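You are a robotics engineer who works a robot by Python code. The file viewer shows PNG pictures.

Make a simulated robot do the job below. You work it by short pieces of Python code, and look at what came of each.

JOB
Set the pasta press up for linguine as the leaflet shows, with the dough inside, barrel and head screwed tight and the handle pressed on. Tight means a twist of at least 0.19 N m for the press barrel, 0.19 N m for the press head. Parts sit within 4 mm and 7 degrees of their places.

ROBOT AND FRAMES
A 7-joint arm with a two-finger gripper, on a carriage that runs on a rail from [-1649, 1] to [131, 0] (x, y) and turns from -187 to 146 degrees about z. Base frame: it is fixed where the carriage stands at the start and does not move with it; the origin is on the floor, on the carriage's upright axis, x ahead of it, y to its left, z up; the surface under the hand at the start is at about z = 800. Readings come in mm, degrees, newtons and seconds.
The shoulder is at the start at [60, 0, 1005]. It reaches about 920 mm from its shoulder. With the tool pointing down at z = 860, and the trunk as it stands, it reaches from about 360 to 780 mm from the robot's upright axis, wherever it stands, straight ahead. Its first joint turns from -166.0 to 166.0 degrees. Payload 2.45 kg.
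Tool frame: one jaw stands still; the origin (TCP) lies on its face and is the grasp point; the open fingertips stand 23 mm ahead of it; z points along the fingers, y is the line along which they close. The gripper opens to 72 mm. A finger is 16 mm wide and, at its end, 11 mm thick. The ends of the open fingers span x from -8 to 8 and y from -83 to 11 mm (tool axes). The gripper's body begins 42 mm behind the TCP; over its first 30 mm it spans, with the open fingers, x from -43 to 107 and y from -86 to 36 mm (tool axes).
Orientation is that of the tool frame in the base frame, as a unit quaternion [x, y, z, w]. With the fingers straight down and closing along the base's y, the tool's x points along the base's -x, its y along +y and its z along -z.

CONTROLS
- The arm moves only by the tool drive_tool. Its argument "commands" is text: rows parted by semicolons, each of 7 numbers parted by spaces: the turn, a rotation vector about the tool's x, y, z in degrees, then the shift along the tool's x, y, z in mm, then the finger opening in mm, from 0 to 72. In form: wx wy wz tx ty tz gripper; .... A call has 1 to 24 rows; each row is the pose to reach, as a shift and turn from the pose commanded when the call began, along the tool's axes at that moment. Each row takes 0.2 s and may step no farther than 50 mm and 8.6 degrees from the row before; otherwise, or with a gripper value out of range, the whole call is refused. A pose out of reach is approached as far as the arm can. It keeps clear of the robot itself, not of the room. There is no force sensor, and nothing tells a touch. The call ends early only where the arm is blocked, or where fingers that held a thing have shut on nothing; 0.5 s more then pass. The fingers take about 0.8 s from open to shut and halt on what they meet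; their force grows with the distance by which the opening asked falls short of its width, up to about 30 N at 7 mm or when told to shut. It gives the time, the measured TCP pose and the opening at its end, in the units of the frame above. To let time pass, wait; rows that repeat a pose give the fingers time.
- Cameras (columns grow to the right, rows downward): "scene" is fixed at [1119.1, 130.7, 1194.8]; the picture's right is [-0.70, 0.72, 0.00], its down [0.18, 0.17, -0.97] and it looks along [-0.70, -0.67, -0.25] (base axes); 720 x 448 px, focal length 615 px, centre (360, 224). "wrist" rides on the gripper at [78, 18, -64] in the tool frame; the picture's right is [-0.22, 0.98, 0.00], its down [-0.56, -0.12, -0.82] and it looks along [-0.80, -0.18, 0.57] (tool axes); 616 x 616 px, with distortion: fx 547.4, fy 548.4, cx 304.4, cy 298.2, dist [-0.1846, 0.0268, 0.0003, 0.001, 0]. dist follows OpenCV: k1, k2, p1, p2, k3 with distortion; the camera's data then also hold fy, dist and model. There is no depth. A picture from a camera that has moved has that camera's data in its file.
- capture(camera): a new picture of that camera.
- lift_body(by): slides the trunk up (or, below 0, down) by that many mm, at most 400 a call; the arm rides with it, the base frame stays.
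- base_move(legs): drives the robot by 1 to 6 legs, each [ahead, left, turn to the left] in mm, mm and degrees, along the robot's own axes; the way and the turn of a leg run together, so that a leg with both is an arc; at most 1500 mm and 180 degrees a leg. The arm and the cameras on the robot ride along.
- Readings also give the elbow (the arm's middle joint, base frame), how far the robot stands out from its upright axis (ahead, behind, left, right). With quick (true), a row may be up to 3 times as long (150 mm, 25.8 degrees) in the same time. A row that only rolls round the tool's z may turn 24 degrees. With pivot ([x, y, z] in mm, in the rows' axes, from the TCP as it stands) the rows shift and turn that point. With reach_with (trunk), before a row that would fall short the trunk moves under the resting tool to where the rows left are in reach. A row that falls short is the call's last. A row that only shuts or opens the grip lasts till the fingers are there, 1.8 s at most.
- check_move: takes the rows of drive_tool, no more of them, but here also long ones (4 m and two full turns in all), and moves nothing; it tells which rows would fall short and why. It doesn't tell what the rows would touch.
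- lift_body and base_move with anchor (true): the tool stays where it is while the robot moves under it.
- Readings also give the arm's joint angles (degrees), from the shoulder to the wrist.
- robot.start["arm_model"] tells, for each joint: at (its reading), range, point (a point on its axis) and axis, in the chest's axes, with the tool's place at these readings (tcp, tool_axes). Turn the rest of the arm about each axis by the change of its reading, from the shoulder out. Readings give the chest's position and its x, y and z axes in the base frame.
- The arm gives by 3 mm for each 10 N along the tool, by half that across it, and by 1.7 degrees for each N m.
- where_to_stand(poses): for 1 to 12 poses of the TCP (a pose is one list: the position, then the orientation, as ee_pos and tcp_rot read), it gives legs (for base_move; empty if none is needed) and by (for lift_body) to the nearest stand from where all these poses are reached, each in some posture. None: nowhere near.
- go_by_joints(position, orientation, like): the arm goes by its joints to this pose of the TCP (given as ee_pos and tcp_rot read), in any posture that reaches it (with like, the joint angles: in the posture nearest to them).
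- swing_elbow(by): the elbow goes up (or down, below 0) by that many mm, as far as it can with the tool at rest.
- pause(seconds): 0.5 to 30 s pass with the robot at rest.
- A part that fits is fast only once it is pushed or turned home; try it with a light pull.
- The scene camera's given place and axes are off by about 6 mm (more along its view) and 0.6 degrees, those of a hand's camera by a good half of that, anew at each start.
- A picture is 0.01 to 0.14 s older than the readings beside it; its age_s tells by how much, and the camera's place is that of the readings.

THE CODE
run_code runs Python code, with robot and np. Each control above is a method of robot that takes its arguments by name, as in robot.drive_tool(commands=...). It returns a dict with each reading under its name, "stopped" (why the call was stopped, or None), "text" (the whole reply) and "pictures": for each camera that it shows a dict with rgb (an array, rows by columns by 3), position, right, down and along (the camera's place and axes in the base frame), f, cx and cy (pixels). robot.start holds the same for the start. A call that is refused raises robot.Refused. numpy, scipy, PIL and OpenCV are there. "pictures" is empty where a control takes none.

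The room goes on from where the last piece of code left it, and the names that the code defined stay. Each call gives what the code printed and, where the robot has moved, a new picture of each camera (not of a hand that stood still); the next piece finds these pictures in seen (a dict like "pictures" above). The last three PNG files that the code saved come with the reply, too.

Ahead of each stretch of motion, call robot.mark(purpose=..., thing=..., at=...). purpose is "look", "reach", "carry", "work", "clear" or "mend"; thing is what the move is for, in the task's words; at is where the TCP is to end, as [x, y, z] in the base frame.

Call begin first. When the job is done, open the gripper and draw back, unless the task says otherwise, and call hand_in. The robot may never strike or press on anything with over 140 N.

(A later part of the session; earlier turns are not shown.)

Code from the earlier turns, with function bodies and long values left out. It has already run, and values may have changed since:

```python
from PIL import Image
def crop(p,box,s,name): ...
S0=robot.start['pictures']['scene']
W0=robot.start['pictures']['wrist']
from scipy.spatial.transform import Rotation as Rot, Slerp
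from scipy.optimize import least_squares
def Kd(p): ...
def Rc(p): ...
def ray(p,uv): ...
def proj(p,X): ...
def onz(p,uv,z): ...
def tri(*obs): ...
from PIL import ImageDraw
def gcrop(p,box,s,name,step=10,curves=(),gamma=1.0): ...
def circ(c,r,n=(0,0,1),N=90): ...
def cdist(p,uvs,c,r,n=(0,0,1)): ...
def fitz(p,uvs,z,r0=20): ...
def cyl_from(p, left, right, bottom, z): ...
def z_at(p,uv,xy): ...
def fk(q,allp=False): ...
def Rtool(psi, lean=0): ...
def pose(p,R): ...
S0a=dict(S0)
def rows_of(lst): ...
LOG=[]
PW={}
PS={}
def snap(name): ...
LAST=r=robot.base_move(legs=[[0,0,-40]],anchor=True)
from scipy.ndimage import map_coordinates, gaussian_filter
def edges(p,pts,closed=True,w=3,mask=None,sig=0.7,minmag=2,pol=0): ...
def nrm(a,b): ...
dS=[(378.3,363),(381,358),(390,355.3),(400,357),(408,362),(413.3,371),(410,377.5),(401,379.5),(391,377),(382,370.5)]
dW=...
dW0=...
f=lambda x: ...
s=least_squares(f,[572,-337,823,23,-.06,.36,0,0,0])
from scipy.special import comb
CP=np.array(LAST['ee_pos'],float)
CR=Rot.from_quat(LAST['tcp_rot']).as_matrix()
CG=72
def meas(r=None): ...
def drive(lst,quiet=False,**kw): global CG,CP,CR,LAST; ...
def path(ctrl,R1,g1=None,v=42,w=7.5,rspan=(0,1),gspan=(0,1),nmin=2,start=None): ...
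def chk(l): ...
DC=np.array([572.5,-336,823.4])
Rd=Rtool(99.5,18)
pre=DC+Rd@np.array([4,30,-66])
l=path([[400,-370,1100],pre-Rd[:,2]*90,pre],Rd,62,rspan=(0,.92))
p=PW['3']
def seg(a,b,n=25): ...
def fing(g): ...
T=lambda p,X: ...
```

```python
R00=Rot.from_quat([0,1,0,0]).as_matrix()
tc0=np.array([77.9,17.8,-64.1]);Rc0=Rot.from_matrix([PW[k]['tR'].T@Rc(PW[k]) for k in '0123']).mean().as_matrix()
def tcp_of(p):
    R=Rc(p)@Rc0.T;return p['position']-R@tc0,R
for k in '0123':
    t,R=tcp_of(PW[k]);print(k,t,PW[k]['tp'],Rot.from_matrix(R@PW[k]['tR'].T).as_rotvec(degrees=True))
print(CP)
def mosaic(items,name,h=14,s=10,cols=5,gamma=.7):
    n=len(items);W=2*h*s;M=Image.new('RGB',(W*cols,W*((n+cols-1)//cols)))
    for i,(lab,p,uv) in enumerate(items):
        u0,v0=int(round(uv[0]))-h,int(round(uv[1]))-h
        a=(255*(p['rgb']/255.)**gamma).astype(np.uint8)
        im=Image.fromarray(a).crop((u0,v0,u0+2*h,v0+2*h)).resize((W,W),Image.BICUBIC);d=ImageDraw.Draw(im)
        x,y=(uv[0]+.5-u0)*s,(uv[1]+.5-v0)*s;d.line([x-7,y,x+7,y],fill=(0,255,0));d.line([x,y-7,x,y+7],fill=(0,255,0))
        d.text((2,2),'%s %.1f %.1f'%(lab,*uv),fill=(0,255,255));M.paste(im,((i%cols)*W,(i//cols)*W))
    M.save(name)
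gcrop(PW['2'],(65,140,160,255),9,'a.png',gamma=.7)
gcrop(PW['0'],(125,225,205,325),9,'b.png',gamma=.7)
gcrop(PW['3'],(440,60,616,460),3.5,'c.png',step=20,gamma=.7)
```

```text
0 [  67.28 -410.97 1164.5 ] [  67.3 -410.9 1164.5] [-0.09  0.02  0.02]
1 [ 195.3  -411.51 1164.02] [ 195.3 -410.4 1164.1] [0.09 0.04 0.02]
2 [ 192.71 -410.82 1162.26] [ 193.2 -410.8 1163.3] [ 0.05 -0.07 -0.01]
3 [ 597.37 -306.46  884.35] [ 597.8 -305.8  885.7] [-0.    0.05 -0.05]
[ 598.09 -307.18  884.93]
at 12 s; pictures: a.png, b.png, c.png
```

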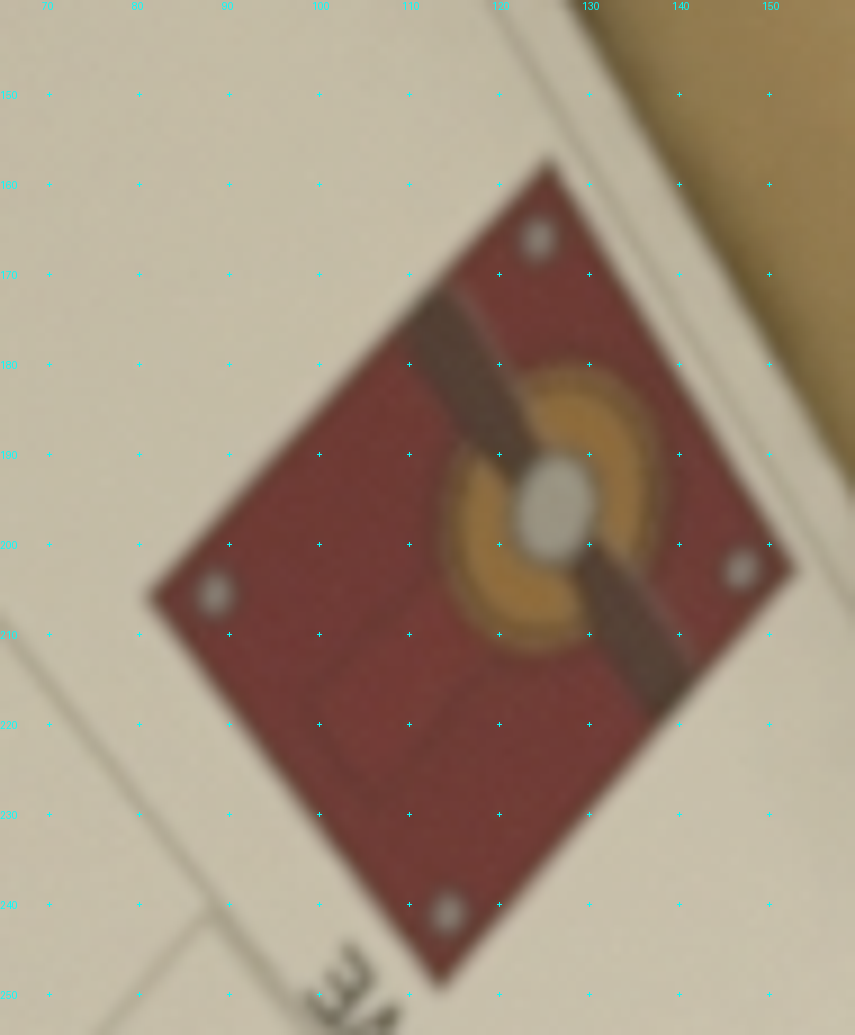

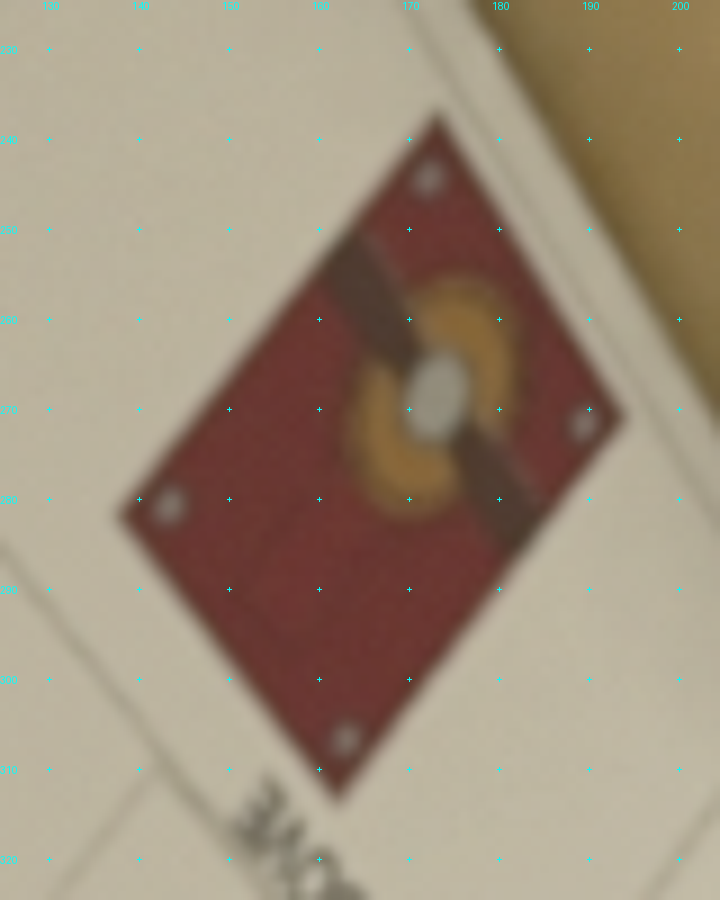

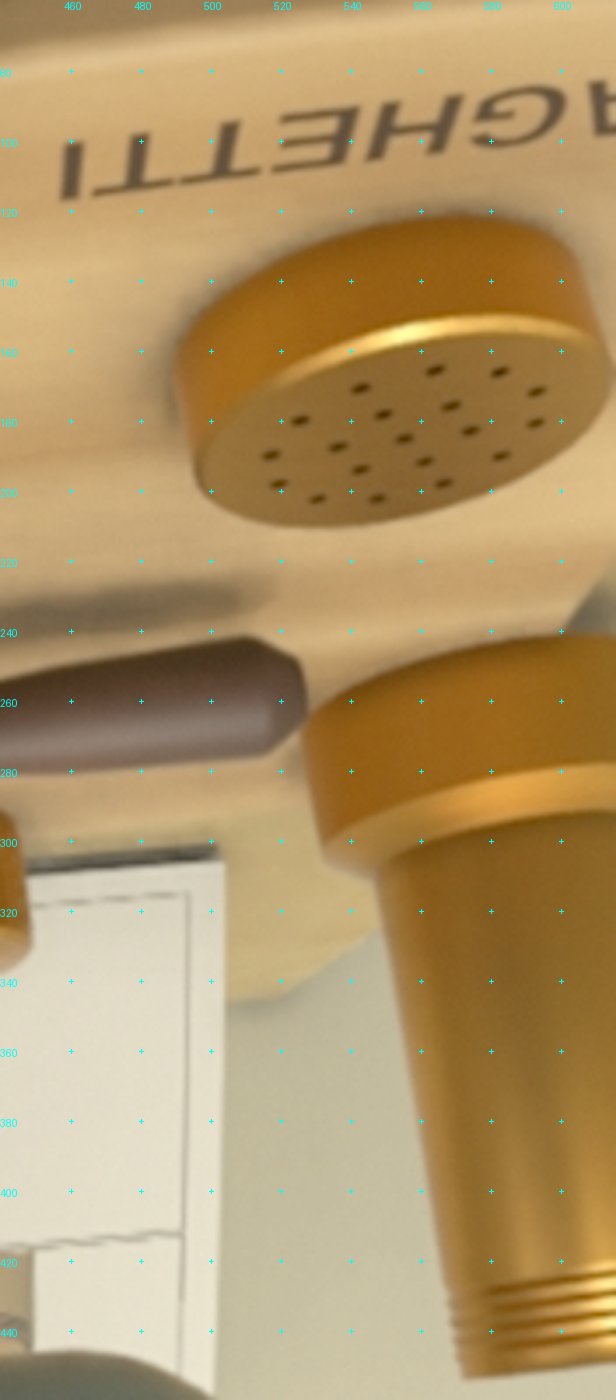

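```python
OBS={ # name -> {view:uv}
'bolt_near':{'S':(426.5,321.8),'0':(375,204),'2':(359.2,110.5)},
'bolt_right':{'S':(465.3,303.7),'0':(360.2,127.8)},
'bolt_far':{'S':(414.5,287.8),'0':(248.2,146.8),'2':(206,33.5)},
'board_c1':{'S':(432.5,334.5),'0':(410.5,220)},
'board_c2':{'S':(302,428.5),'0':(453,346),'2':(456,301)},
'ling':{'S':(396.3,366.2),'0':(447.7,289),'2':(449,224.5),'3':(212,104.7)},
'spag':{'S':(296,381.9),'2':(408.7,297),'3':(555.2,184.7)},
'big':{'S':(382.1,328.3),'3':(101.3,252)},
'lf1':{'0':(172.2,244.3),'2':(124.4,166),'3':(105,355.2)},
'lf2':{'0':(189.3,271.6),'2':(146.8,202.7),'3':(164.6,351.3)},
'lf3':{'0':(163.1,306.7),'2':(114.3,241),'3':(174,412.2),'S':(288.7,258)},
'lf4':{'0':(143.4,280.7),'2':(88.4,205.5),'3':(116,415),'S':(311.8,252.2)},
'lfc':{'0':(173.2,268.6),'2':(126.2,196),'3':(137.2,371.3),'S':(308,275)},
}
def blob(p,uv,sign,r=3):
    im=gaussian_filter(p['rgb'][...,1].astype(float),r/2.)*sign
    from scipy.optimize import minimize
    x0,y0=int(uv[0])-12,int(uv[1])-12;x0=max(x0,0);y0=max(y0,0);sub=im[y0:y0+25,x0:x0+25]
    s=minimize(lambda x:-map_coordinates(sub,[[x[1]-y0],[x[0]-x0]],order=3)[0],uv,method='Nelder-Mead',options={'initial_simplex':np.array(uv)+[[0,0],[.5,0],[0,.5]]});return tuple(s.x)
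PIC=lambda v:S0a if v=='S' else PW[v]
for k in ('lf1','lf2','lf3','lf4'):
    for v in OBS[k]:
        n=blob(PIC(v),OBS[k][v],1,2);OBS[k][v]=n
# finger observations in the wrist picture: (xsign, jaw, g, uv)
FW=[(1,0,0,(309.3,162.3)),(1,1,61.9,(46.5,211.8)),(-1,1,61.9,(78.5,251))]
# finger observations in the scene picture: view,xsign,jaw,uv
FS=[('3',1,1,(427,332.7))]
CIR={}  # name -> dict(c,r,n,free,obs={view:uvs})
def mk(p,pos,R):
    q=dict(p);q['position']=pos;q['right'],q['down'],q['along']=R.T;return q
def rv(x): return Rot.from_rotvec(np.radians(x)).as_matrix()
def ba(verbose=True):
    global HE,SC,VW,LM,FG,SCAM
    views=sorted({v for o in OBS.values() for v in o if v!='S'}|{v for c in CIR.values() for v in c['obs'] if v!='S'})
    names=list(OBS);cn=list(CIR)
    x0=np.r_[np.zeros(12),0,0,0,np.zeros(6*len(views)),np.concatenate([tri(*[(PIC(v),uv) for v,uv in OBS[k].items()])[0] for k in names]),np.concatenate([np.r_[CIR[c]['c'],CIR[c]['r']] for c in cn]+[[]])]
    TP={v:tcp_of(PW[v]) for v in views}
    def un(x):
        he=(tc0+x[:3],rv(x[3:6])@Rc0);sc=mk(S0a,S0['position']+x[6:9],rv(x[9:12])@Rc(S0))
        vw={v:(TP[v][0]+x[15+6*i:18+6*i],rv(x[18+6*i:21+6*i])@TP[v][1]) for i,v in enumerate(views)}
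        o=15+6*len(views);lm={k:x[o+3*i:o+3*i+3] for i,k in enumerate(names)};o+=3*len(names)
        ci={k:x[o+4*i:o+4*i+4] for i,k in enumerate(cn)}
        return he,sc,vw,lm,ci
    def f(x,show=False):
        he,sc,vw,lm,ci=un(x);cams={v:mk(PW[v],t+R@he[0],R@he[1]) for v,(t,R) in vw.items()};cams['S']=sc
        r=[x[:3]/2.5,x[3:6]/.3,x[6:9]/5,x[9:12]/.5,x[12:15]/[.3,.5,.4],x[15:15+6*len(views)]/np.tile([.4,.4,.4,.06,.06,.06],len(views))]
        for k in names:
            for v,uv in OBS[k].items():
                e=proj(cams[v],lm[k])[0]-uv;r.append(e/.4)
                if show and np.abs(e).max()>.7:print('res',k,v,e)
        for k in cn:
            for v,uvs in CIR[k]['obs'].items():
                e=cdist(cams[v],uvs,ci[k][:3],ci[k][3]);r.append(e/.4*np.sqrt(6/len(e)))
                if show:print('cir',k,v,len(e),e.std().round(2),e.mean().round(2))
        fp=lambda xs,j,g:np.array([xs*(8+x[12]),(-g-x[13]) if j else x[13],23+x[14]])
        ct=mk(W0,*he)
        for xs,j,g,uv in FW:
            e=proj(ct,fp(xs,j,g))[0]-uv;r.append(e/1.0)
            if show:print('fw',e)
        r.append((proj(ct,[8+x[12],x[13],-25])[0,:1]-309.7)/1.0)
        for v,xs,j,uv in FS:
            t,R=vw[v] if v in vw else tcp_of(PW[v]);e=proj(sc,t+R@fp(xs,j,PW[v]['g']))[0]-uv;r.append(e/.6)
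            if show:print('fs',e)
        return np.concatenate(r)
    s=least_squares(f,x0,loss='soft_l1',f_scale=2,x_scale='jac',diff_step=None);f(s.x,verbose)
    HE,SCAM,VW,LM,ci=un(s.x);FG=s.x[12:15];sd=np.sqrt(np.diag(np.linalg.inv(s.jac.T@s.jac)))
    for k in cn:CIR[k]['c'],CIR[k]['r']=ci[k][:3].copy(),ci[k][3]
    print('cost',s.cost,'he',s.x[:6],sd[:6],'\nsc',s.x[6:12],sd[6:12],'fg',FG)
    if verbose:
        for i,v in enumerate(views):print(v,s.x[15+6*i:21+6*i])
        for k in names:print(k,LM[k])
    for i,k in enumerate(cn):print(k,ci[k],sd[len(sd)-4*len(cn)+4*i:][:4])
def TCP(v): return VW[v] if v in VW else tcp_of(PW[v])
def WC(v): t,R=TCP(v);q=mk(PW[v],t+R@HE[0],R@HE[1]);q['tp']=t;q['tR']=R;return q
def WT(v): return mk(PW[v],*HE)
def SC(v): q=dict(SCAM);q['rgb']=PS[v]['rgb'] if v!='S' else S0a['rgb'];return q
ba()
```

```text
fw [-0.34 -0.47]
fw [ 0.02 -0.03]
fw [0.21 0.67]
fs [0.02 0.24]
cost 11.293768882546786 he [ 2.49 -2.06  0.6   0.07  0.19 -0.2 ] [0.91 0.54 1.   0.13 0.08 0.11] 
sc [-3.15 -0.62 -4.68 -0.11 -0.17  0.12] [3.08 2.38 2.58 0.18 0.21 0.12] fg [-0.5   0.44 -0.04]
0 [ 0.02  0.11 -0.23  0.05  0.03 -0.03]
2 [-0.02 -0.1   0.32 -0.05 -0.03  0.02]
3 [ 0.02 -0.01 -0.05  0.01  0.    0.01]
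bolt_near [ 413.03 -412.79  807.99]
bolt_right [ 309.23 -413.8   807.98]
bolt_far [ 309.   -522.68  807.99]
board_c1 [ 444.93 -376.38  808.81]
board_c2 [ 737.11 -328.33  810.16]
ling [ 571.74 -337.27  819.18]
spag [ 692.53 -390.9   824.69]
big [ 505.27 -421.87  824.51]
lf1 [ 416.08 -646.91  818.78]
lf2 [ 468.77 -646.72  818.86]
lf3 [ 468.83 -674.39  866.64]
lf4 [ 416.07 -674.47  866.59]
lfc [ 442.37 -654.9   832.86]
at 12 s; pictures: none, as the robot has not moved
```

```python
w3=WC('3');nd=-Rd[:,2];c=LM['ling'].copy()
def fit_die(p,c,nd,th=13,cen=None,r0=23,fixr=False,m1=None):
    x=np.r_[c,r0,nd[0]/nd[2],nd[1]/nd[2],th];sg=np.sign(nd[2])
    for w in (7,3,2):
        n=sg*nrm(*x[4:6])
        e1=edges(p,circ(x[:3]-n*.6,x[3]-.3,n),w=w,mask=lambda u,m:m[1]>0.1 and (m1 is None or m1(u)))
        e2=edges(p,circ(x[:3]-n*(x[6]-.6),x[3]-.3,n),w=w,mask=lambda u,m:m[1]<-.45 and (m1 is None or m1(u)))
        def f(x):
            n=sg*nrm(*x[4:6])
            return np.r_[cdist(p,e1,x[:3]-n*.6,x[3]-.3,n),cdist(p,e2,x[:3]-n*(x[6]-.6),x[3]-.3,n),3*(proj(p,x[:3])[0]-cen),(x[:3]-c)*(0.01 if fixr else 3),(x[3]-r0)*(30 if fixr else 0)]
        s=least_squares(f,x,loss='soft_l1',f_scale=.5);x=s.x
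    print(x,len(e1),len(e2),s.fun.std());return x[:3],x[3],sg*nrm(*x[4:6]),x[6]
c,r_,n_,th=fit_die(w3,c,nd,cen=(212,104.7))
print('tilt',np.degrees(np.arccos(n_[2])),np.degrees(np.arctan2(n_[1],n_[0])))
print('in tool',w3['tR'].T@(c-w3['tp']),w3['tR'].T@n_*57.3)
gcrop(w3,(110,0,320,180),6,'a.png',step=20,curves=[circ(c,r_,n_),circ(c-n_*th,r_,n_)],gamma=.7)
# neck
nk=tri((SC('S'),(432.3,257.7)),(WC('2'),(312.2,126.5)))[0];print(nk)
w2=WC('2');x=np.r_[nk[:2],27]
for w in (3,2):
    e=edges(w2,circ([x[0],x[1],nk[2]],x[2]),w=w,pol=-1);x,res=fitz(w2,e,nk[2],27);print(x,res,len(e))
NK=np.r_[x[:2],nk[2]]
gcrop(w2,(255,55,365,165),10,'b.png',curves=[circ(NK,x[2]),circ(NK,24),circ(NK-[0,0,4],19.7),circ(NK-[0,0,21],x[2])],gamma=.8)
gcrop(SC('S'),(400,240,465,295),18,'c.png',gamma=.6,curves=[circ(NK,x[2]),circ(NK,24),circ(NK-[0,0,4],19.7),circ(NK-[0,0,21],x[2])])
```

```text
[ 571.75 -337.26  819.17   23.64   -0.07    0.34   13.46] 44 30 0.43203041835287215
tilt 18.939697478736946 101.06103146268786
in tool [ -4.69 -30.56  69.94] [  0.89  -0.35 -57.29]
[ 359.56 -445.74  892.25]
[ 361.42 -446.08   27.11] 0.662157143424535 86
[ 361.42 -446.07   27.1 ] 0.42795895586249455 85
at 12 s; pictures: a.png, b.png, c.png
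```

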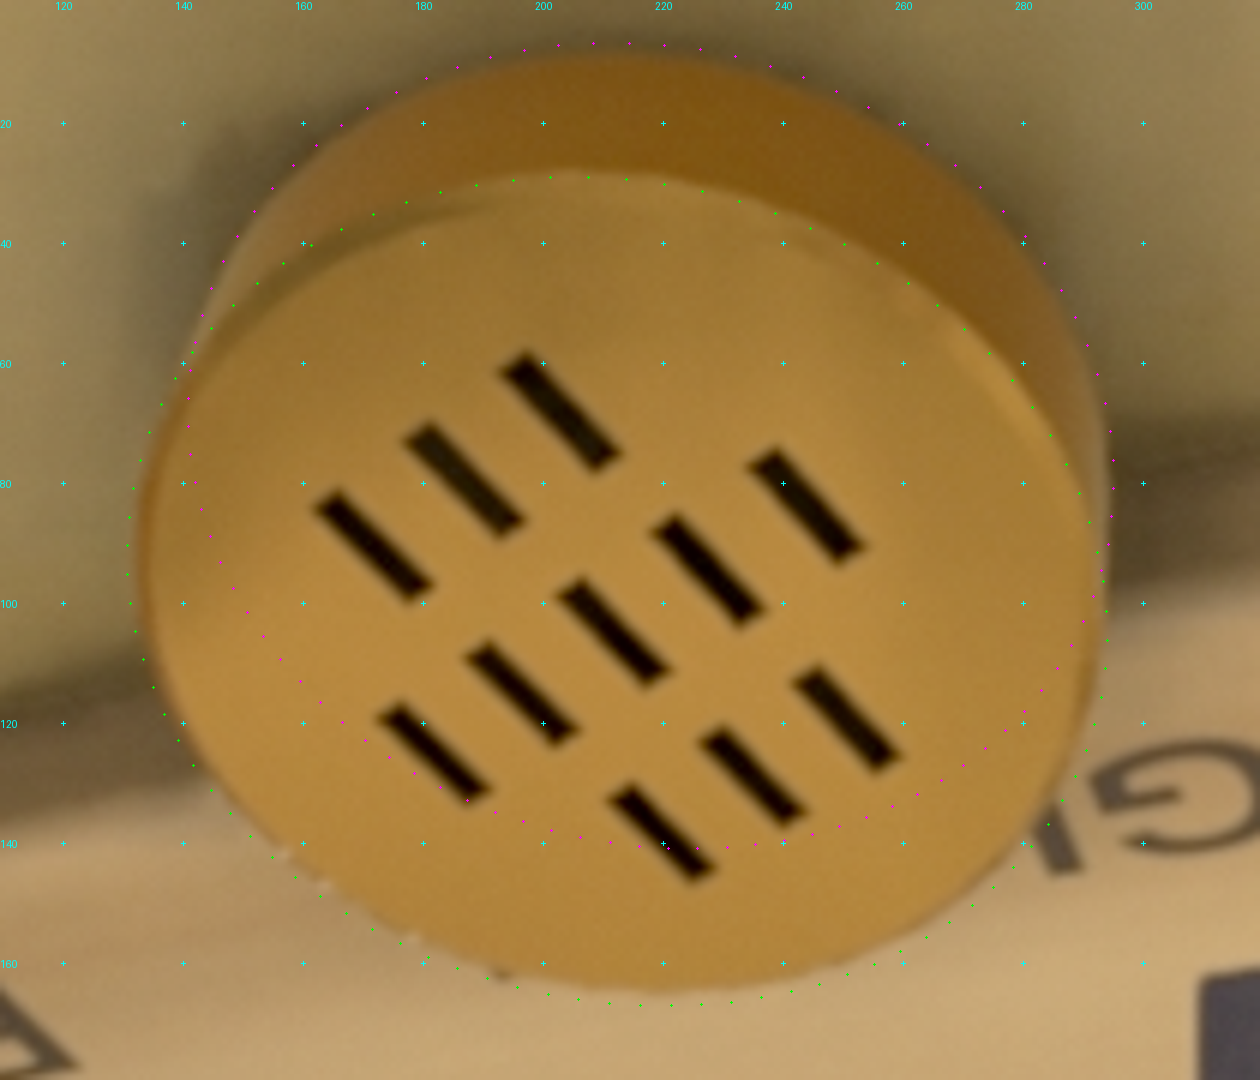

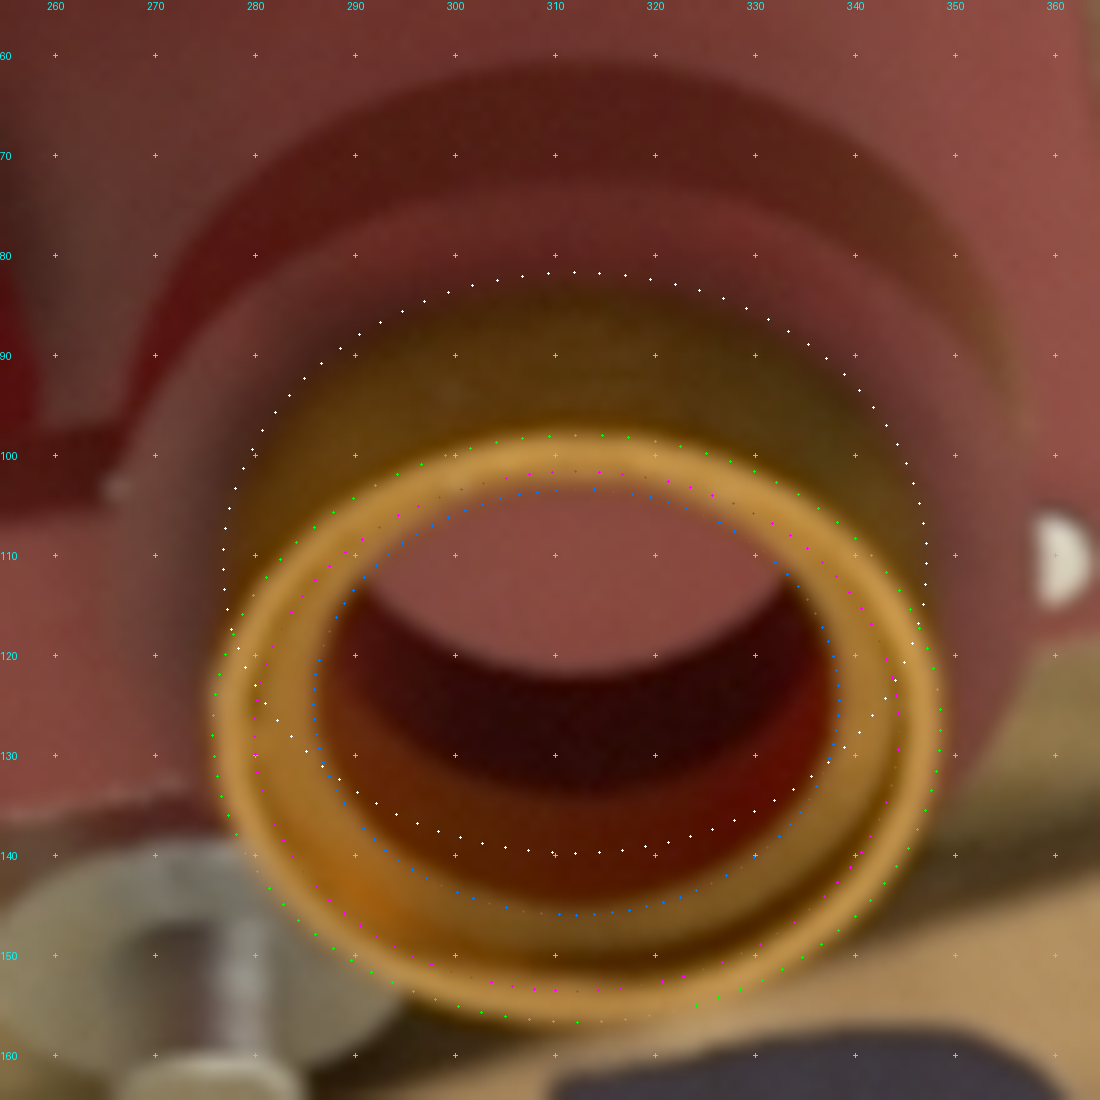

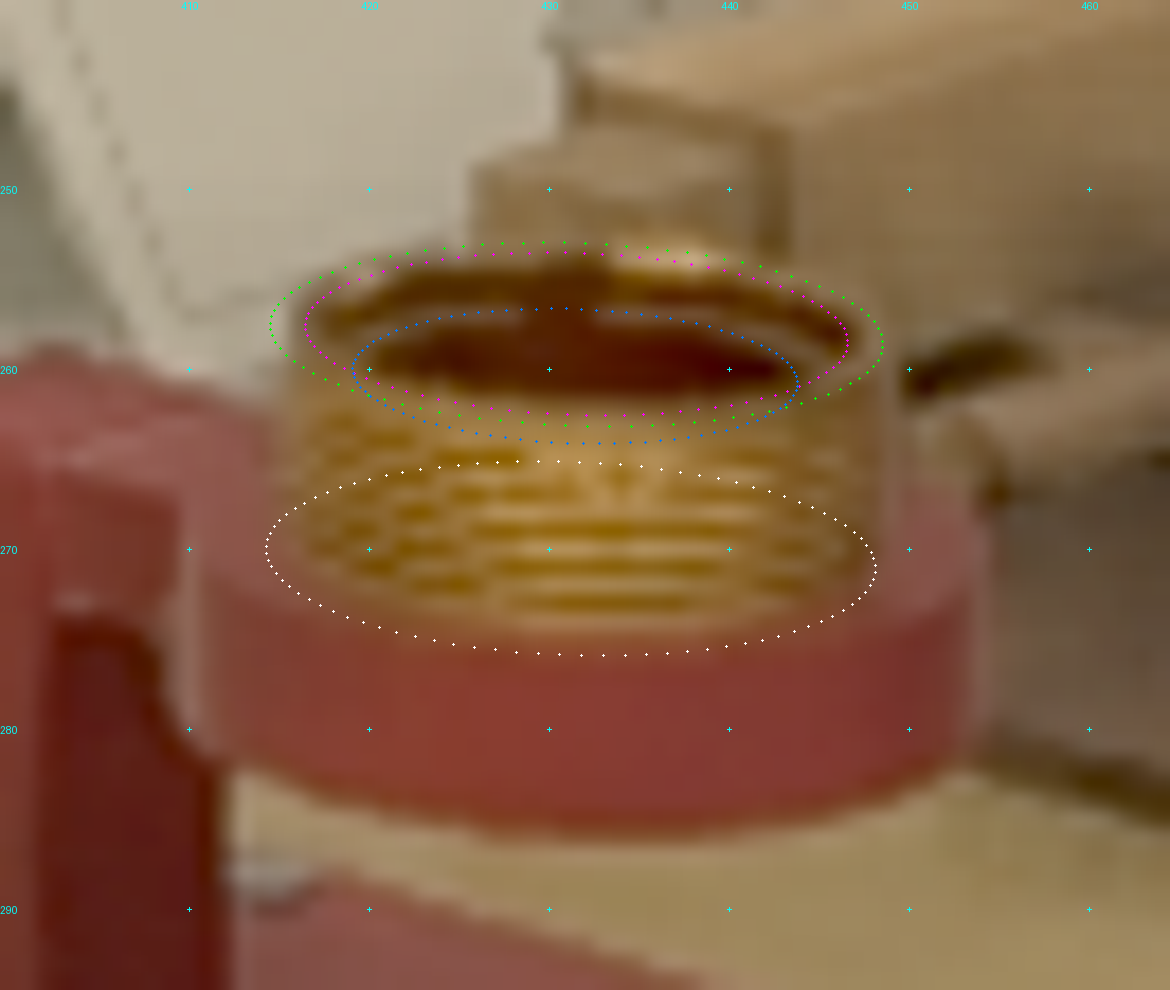

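```python
DC=c.copy()
OFF=np.array([0.5,-0.5,0.6])  # commanded minus real
Rd=Rtool(100,18.5)
gp=DC+Rd@np.array([0,24.2,-15.6])+OFF
robot.mark(purpose='reach',thing='linguine die',at=list(gp))
l=path([gp+Rd@np.array([0,5,-20]),gp+Rd@np.array([0,4,-2]),gp],Rd,58,v=20)
l+=[(gp,Rd,58),(gp,Rd,37)]
drive(l);snap('4');print(TCP('4')[0],gp-OFF)
```

```text
t 13.8 n 6 pos [ 596.2 -327.2  835.8] err [0.98 1.49 1.24] rot err [-0.13 -0.05 -0.13] g 45.9 q [4.1, 43.5, 20.3, 112.7, -76.9, 35.1, 101.9] 
["joints allow a turn about the tool's z of: [200.0, -270.0]"]
[ 595.34 -327.38  834.23] [ 594.72 -328.19  833.96]
at 14 s; pictures: scene, wrist
```

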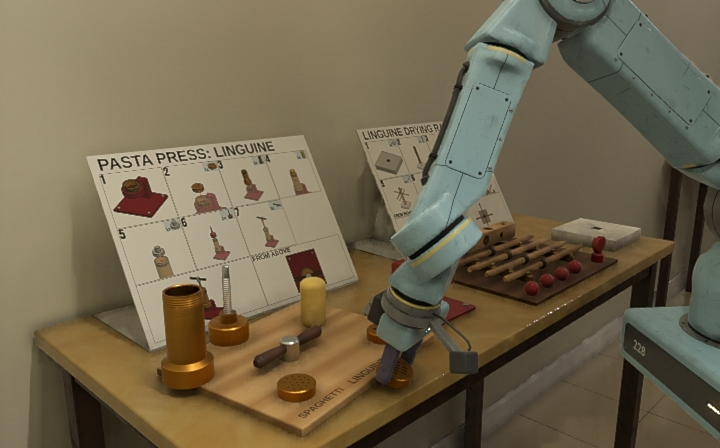

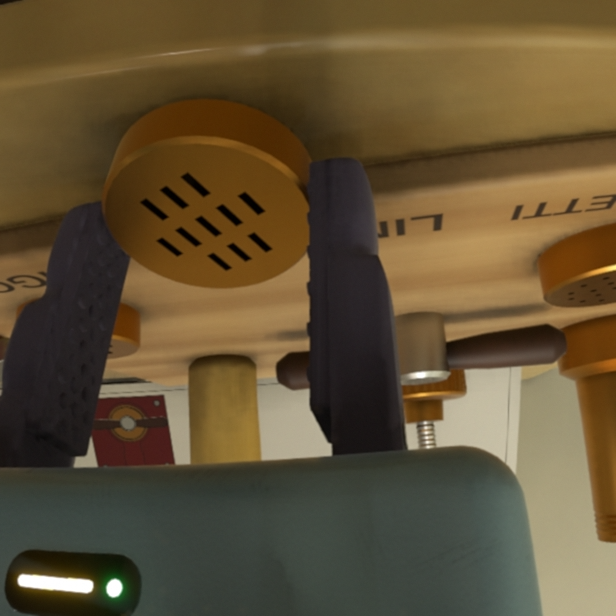

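```python
wt=WT('4');cen=blob(wt,(208.5,226),-1,7);print(cen)
o,v=ray(wt,cen);c0=o+v*(15.6-o[2])/v[2]
ch,rh,nh,th=fit_die(wt,c0,np.array([0,0,-1.]),13.4,cen=cen,r0=23.64,fixr=True,m1=lambda u:u[0]<300)
print(ch,nh*57.3)
a=onz(wt,(197,217),ch[2]);b=onz(wt,(219.5,234.5),ch[2]);d=b-a;ang=np.degrees(np.arctan2(d[1],d[0]));print('slot dir in tool',ang)
a=onz(wt,(168.5,247),ch[2]);b=onz(wt,(251.5,203),ch[2]);d=b-a;print('row dir',np.degrees(np.arctan2(d[1],d[0])))
gcrop(wt,(60,80,380,300),4,'a.png',step=20,curves=[circ(ch,rh,nh),circ(ch-nh*th,rh,nh),fing(45.9)],gamma=.7)
```

```text
(np.float64(205.76120182717654), np.float64(223.89185997820428))
[  0.07 -23.58  17.27  23.64  -0.03  -0.    13.09] 40 28 0.7861999380330578
[  0.07 -23.58  17.27] [  1.68   0.21 -57.28]
slot dir in tool 155.92569036404197
row dir 67.94715743199745
at 14 s; pictures: a.png
```

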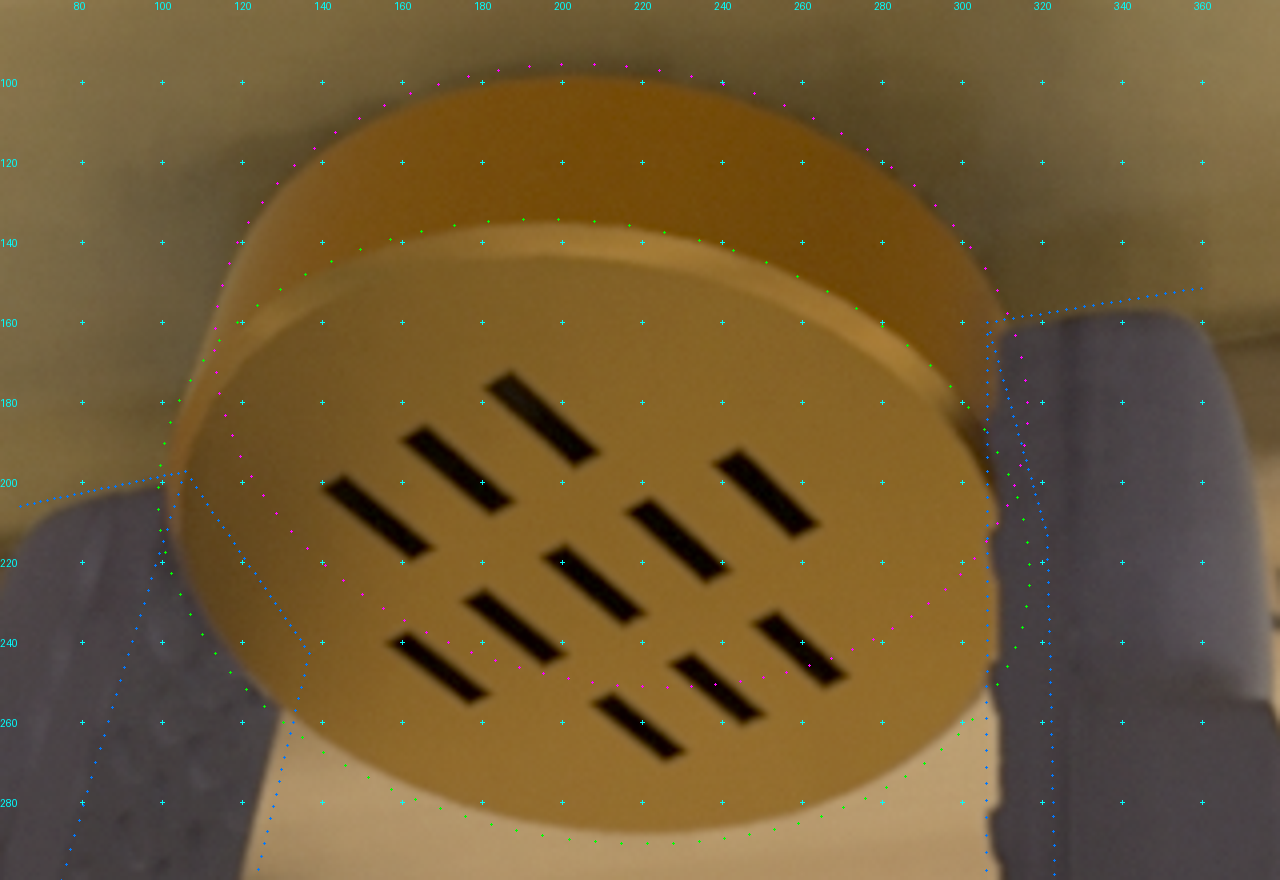

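```python
ch,rh,nh,th=fit_die(wt,c0,np.array([0,0,-1.]),13.4,cen=(207.8,225.6),r0=23.55,fixr=True,m1=lambda u:u[0]<300)
NK=np.array([360.6,-445.8,893.])
Rs=Rtool(157.5,0)
hp=NK+[0,0,29]-Rs@np.array([ch[0],ch[1],ch[2]+13])+OFF
robot.mark(purpose='carry',thing='linguine die',at=list(hp-[0,0,33]))
l=path([CP-Rd[:,2]*110,hp+[40,20,50],hp],Rs,rspan=(.1,.95),v=38)
if chk(l): drive(l);snap('5');print(TCP('5')[0],hp-OFF)
```

```text
[ -0.24 -23.66  17.08  23.55  -0.01   0.    13.96] 40 28 0.36893757176224096
14 every row is in reach
t 17.1 n 14 pos [ 371.2 -424.6  953.3] err [ 1.26 -0.25  0.62] rot err [ 0.02  0.11 -0.1 ] g 45.9 q [62.5, 33.8, 53.7, 116.9, -52.0, 56.0, -19.6] 
["joints allow a turn about the tool's z of: [360.0, -160.0]"]
[ 368.9  -424.01  952.48] [ 369.44 -423.85  952.08]
at 17 s; pictures: scene, wrist
```

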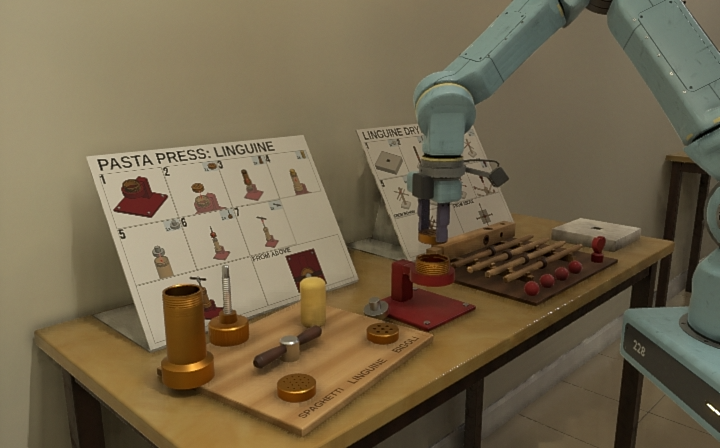

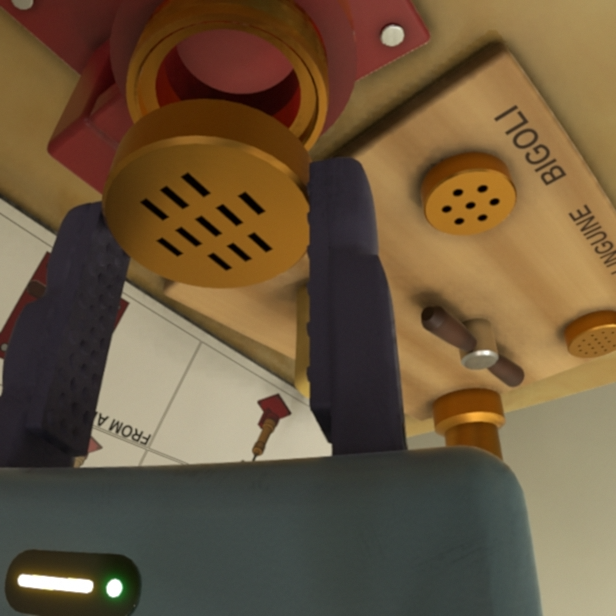

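```python
w5=WC('5')
its=[(k,w5,proj(w5,LM[k])[0]) for k in ('bolt_near','big','spag','board_c1')]
w4=WC('4');its+=[(k,w4,proj(w4,LM[k])[0]) for k in ('lf2','lfc')]
mosaic(its,'a.png',h=20,s=9,cols=3)
gcrop(w5,(100,0,380,180),5,'b.png',step=20,curves=[circ(NK,27.1),circ(NK,24),circ(NK-[0,0,4],19.7)],gamma=.6)
gcrop(SC('5'),(400,205,465,295),12,'c.png',gamma=.6,curves=[circ(NK,27.1),T(w5,circ(ch-nh*13,23.3)),T(w5,fing(45.9))])
```

```text
at 17 s; pictures: a.png, b.png, c.png
```

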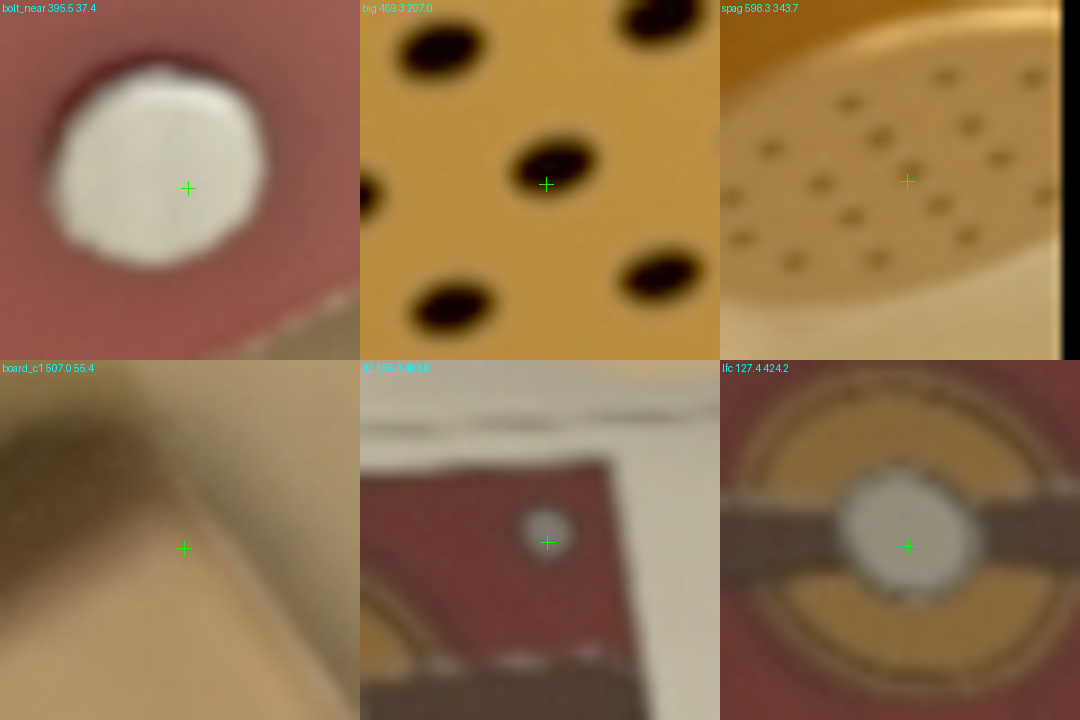

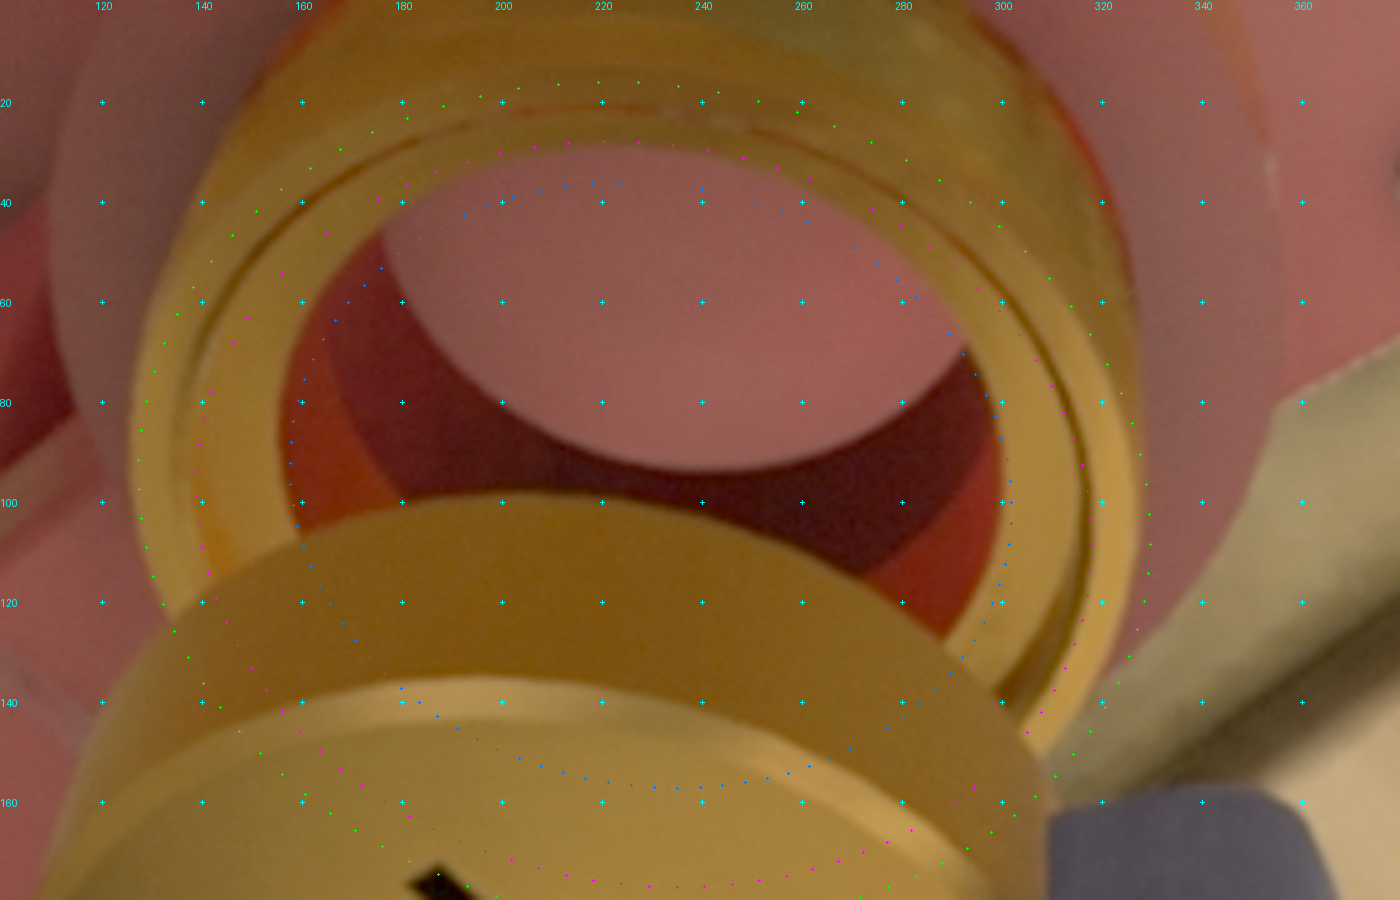

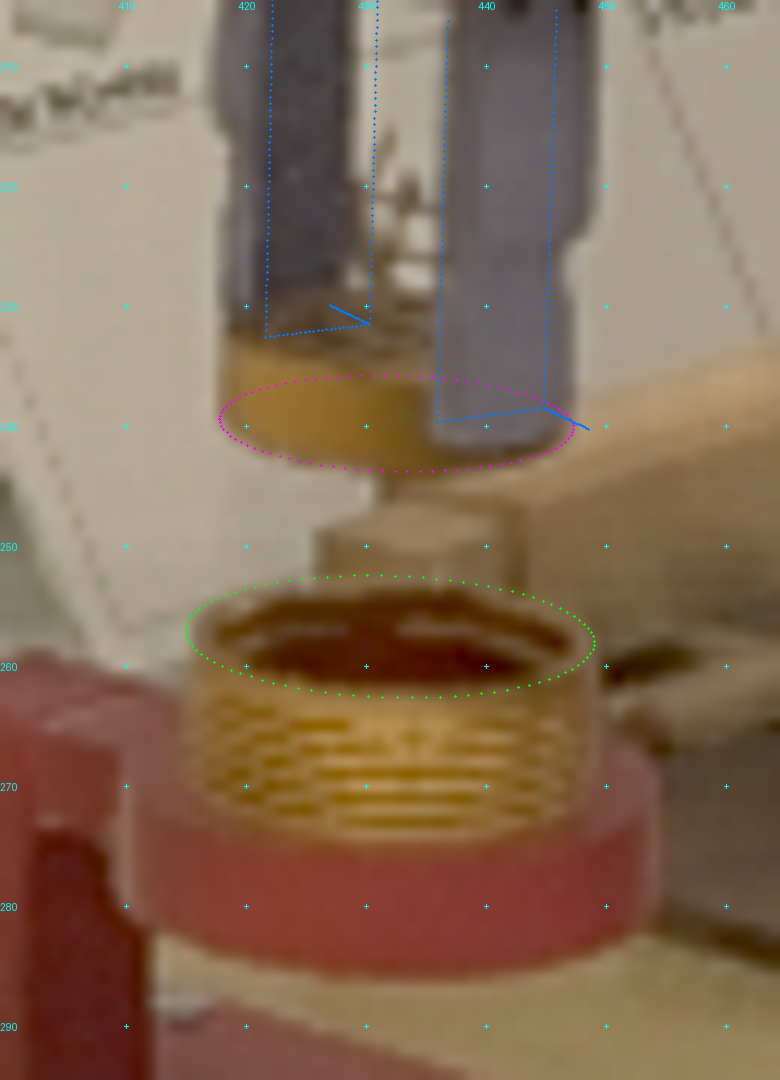

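```python
OBS['bolt_near']['5']=(392.2,35.8);OBS['bolt_near'].pop('0');OBS['bolt_near'].pop('2')
OBS['big']['5']=(470.1,204.8);OBS['spag']['5']=(598.7,342.5);OBS['lf2']['4']=(156.3,402.9);OBS['lfc']['4']=(127.3,423)
OBS['board_c1']['5']=(506.8,50.5)
w2=WC('2')
eb5=edges(w5,circ(NK+[-1.7,0,-4],19.7),w=6,mask=lambda u,m:u[1]<(100 if u[0]<200 else 120),minmag=1.5)
eb2=edges(w2,circ(NK+[.8,0,-4],19.7),w=2,mask=lambda u,m:u[1]>113,pol=1)
er5=edges(w5,circ(NK+[-1.7,0,0],27.1,N=140),w=5,mask=lambda u,m:(u[0]<150 and 62<u[1]<118) or (u[0]>300 and 60<u[1]<140),pol=-1,minmag=1.5)
er2=edges(w2,circ(NK+[.8,0,0],27.1),w=2,pol=-1)
CIR['bore']=dict(c=NK-[0,0,4],r=19.7,obs={'5':eb5,'2':eb2})
CIR['rim']=dict(c=NK.copy(),r=27.1,obs={'5':er5,'2':er2,'S':[(415.4,257.3),(449.1,258.6),(424,253.4),(438,253.2)]})
ba()
w5=WC('5')
gcrop(w5,(100,0,380,180),5,'b.png',step=20,curves=[circ(CIR[k]['c'],CIR[k]['r']) for k in CIR]+[circ(CIR['rim']['c'],24.4)],gamma=.6)
wt=WT('5');ch,rh,nh,th=fit_die(wt,ch,np.array([0,0,-1.]),13.4,cen=(207.8,225.6),r0=23.55,fixr=True,m1=lambda u:u[0]<300)
c,r_,n_,th=fit_die(WC('3'),LM['ling'],nd,cen=(212,104.7))
print('die in world',T(w5,ch))
```

```text
cir bore 5 51 0.19 -0.06
cir bore 2 63 0.18 0.17
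cir rim 5 37 0.41 0.05
cir rim 2 86 0.22 -0.17
cir rim S 4 0.16 0.05
fw [-0.27 -0.51]
fw [0.07 0.  ]
fw [0.18 0.64]
fs [0.18 0.47]
cost 22.85964903002634 he [ 2.03 -2.23  0.83  0.07  0.25 -0.18] [0.77 0.46 0.88 0.1  0.07 0.09] 
sc [-2.07 -1.86 -5.22  0.06  0.03  0.11] [2.52 2.27 2.44 0.16 0.15 0.12] fg [-0.55  0.32 -0.1 ]
0 [-0.12  0.23 -0.24  0.07  0.05 -0.02]
2 [-0.23 -0.09  0.12 -0.03 -0.03  0.02]
3 [-0.15  0.12 -0.3   0.03  0.01  0.03]
4 [-0.04 -0.    0.18 -0.02  0.01 -0.  ]
5 [ 0.73 -0.25  0.25 -0.02 -0.01 -0.02]
bolt_near [ 412.41 -414.11  808.1 ]
bolt_right [ 308.4  -413.91  808.2 ]
bolt_far [ 308.42 -522.66  807.9 ]
board_c1 [ 443.69 -376.29  808.6 ]
board_c2 [ 736.62 -328.66  809.23]
ling [ 571.38 -337.61  818.65]
spag [ 692.21 -391.17  824.1 ]
big [ 505.14 -421.67  824.16]
lf1 [ 415.78 -647.08  817.96]
lf2 [ 468.48 -646.91  818.01]
lf3 [ 468.57 -674.6   865.76]
lf4 [ 415.82 -674.67  865.76]
lfc [ 442.08 -655.1   831.94]
bore [ 360.1  -445.99  887.89   19.76] [0.59 0.61 0.95 0.11]
rim [ 360.16 -446.1   892.82   26.84] [0.53 0.57 0.81 0.11]
[ -0.95 -24.04  17.74  23.55  -0.02   0.    14.28] 40 28 0.45575426802117464
[ 571.41 -337.61  818.64   23.65   -0.07    0.34   13.47] 44 30 0.4388191011447834
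die in world [[ 361.25 -446.8   934.99]]
at 17 s; pictures: b.png
```

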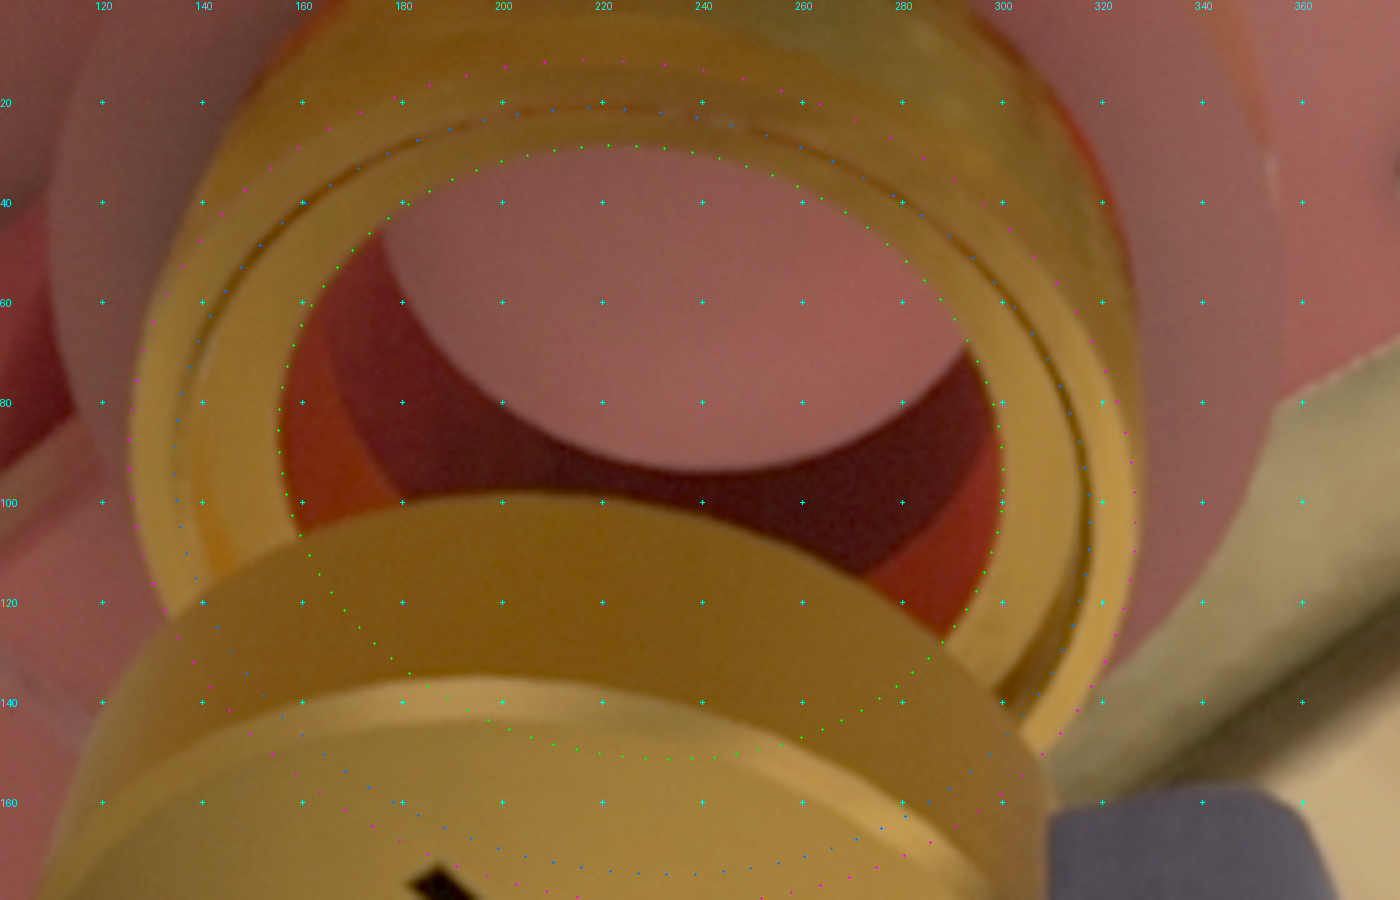

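```python
NK=np.array([360.15,-446.05,892.8])
tp=np.array([CP[0]-.5,CP[1]-.3,917.7])
l=[(tp+[0,0,dz],Rs,37) for dz in (26,14,7,3,0,0)]
drive(l);snap('6');print(TCP('6')[0],tp)
w6=WC('6')
gcrop(w6,(40,20,400,320),4,'a.png',step=20,curves=[circ(NK,26.84)],gamma=.6)
gcrop(SC('6'),(400,225,465,295),12,'c.png',gamma=.6)
```

```text
t 18.4 n 6 pos [ 368.5 -423.7  918.9] err [-0.94  0.95  1.2 ] rot err [-0.09  0.13 -0.1 ] g 45.9 q [60.5, 37.2, 51.1, 118.6, -56.1, 51.8, -14.0] 
["joints allow a turn about the tool's z of: [350.0, -160.0]"]
[ 368.51 -425.09  918.77] [ 369.44 -424.65  917.7 ]
at 18 s; pictures: scene, wrist, a.png, c.png
```

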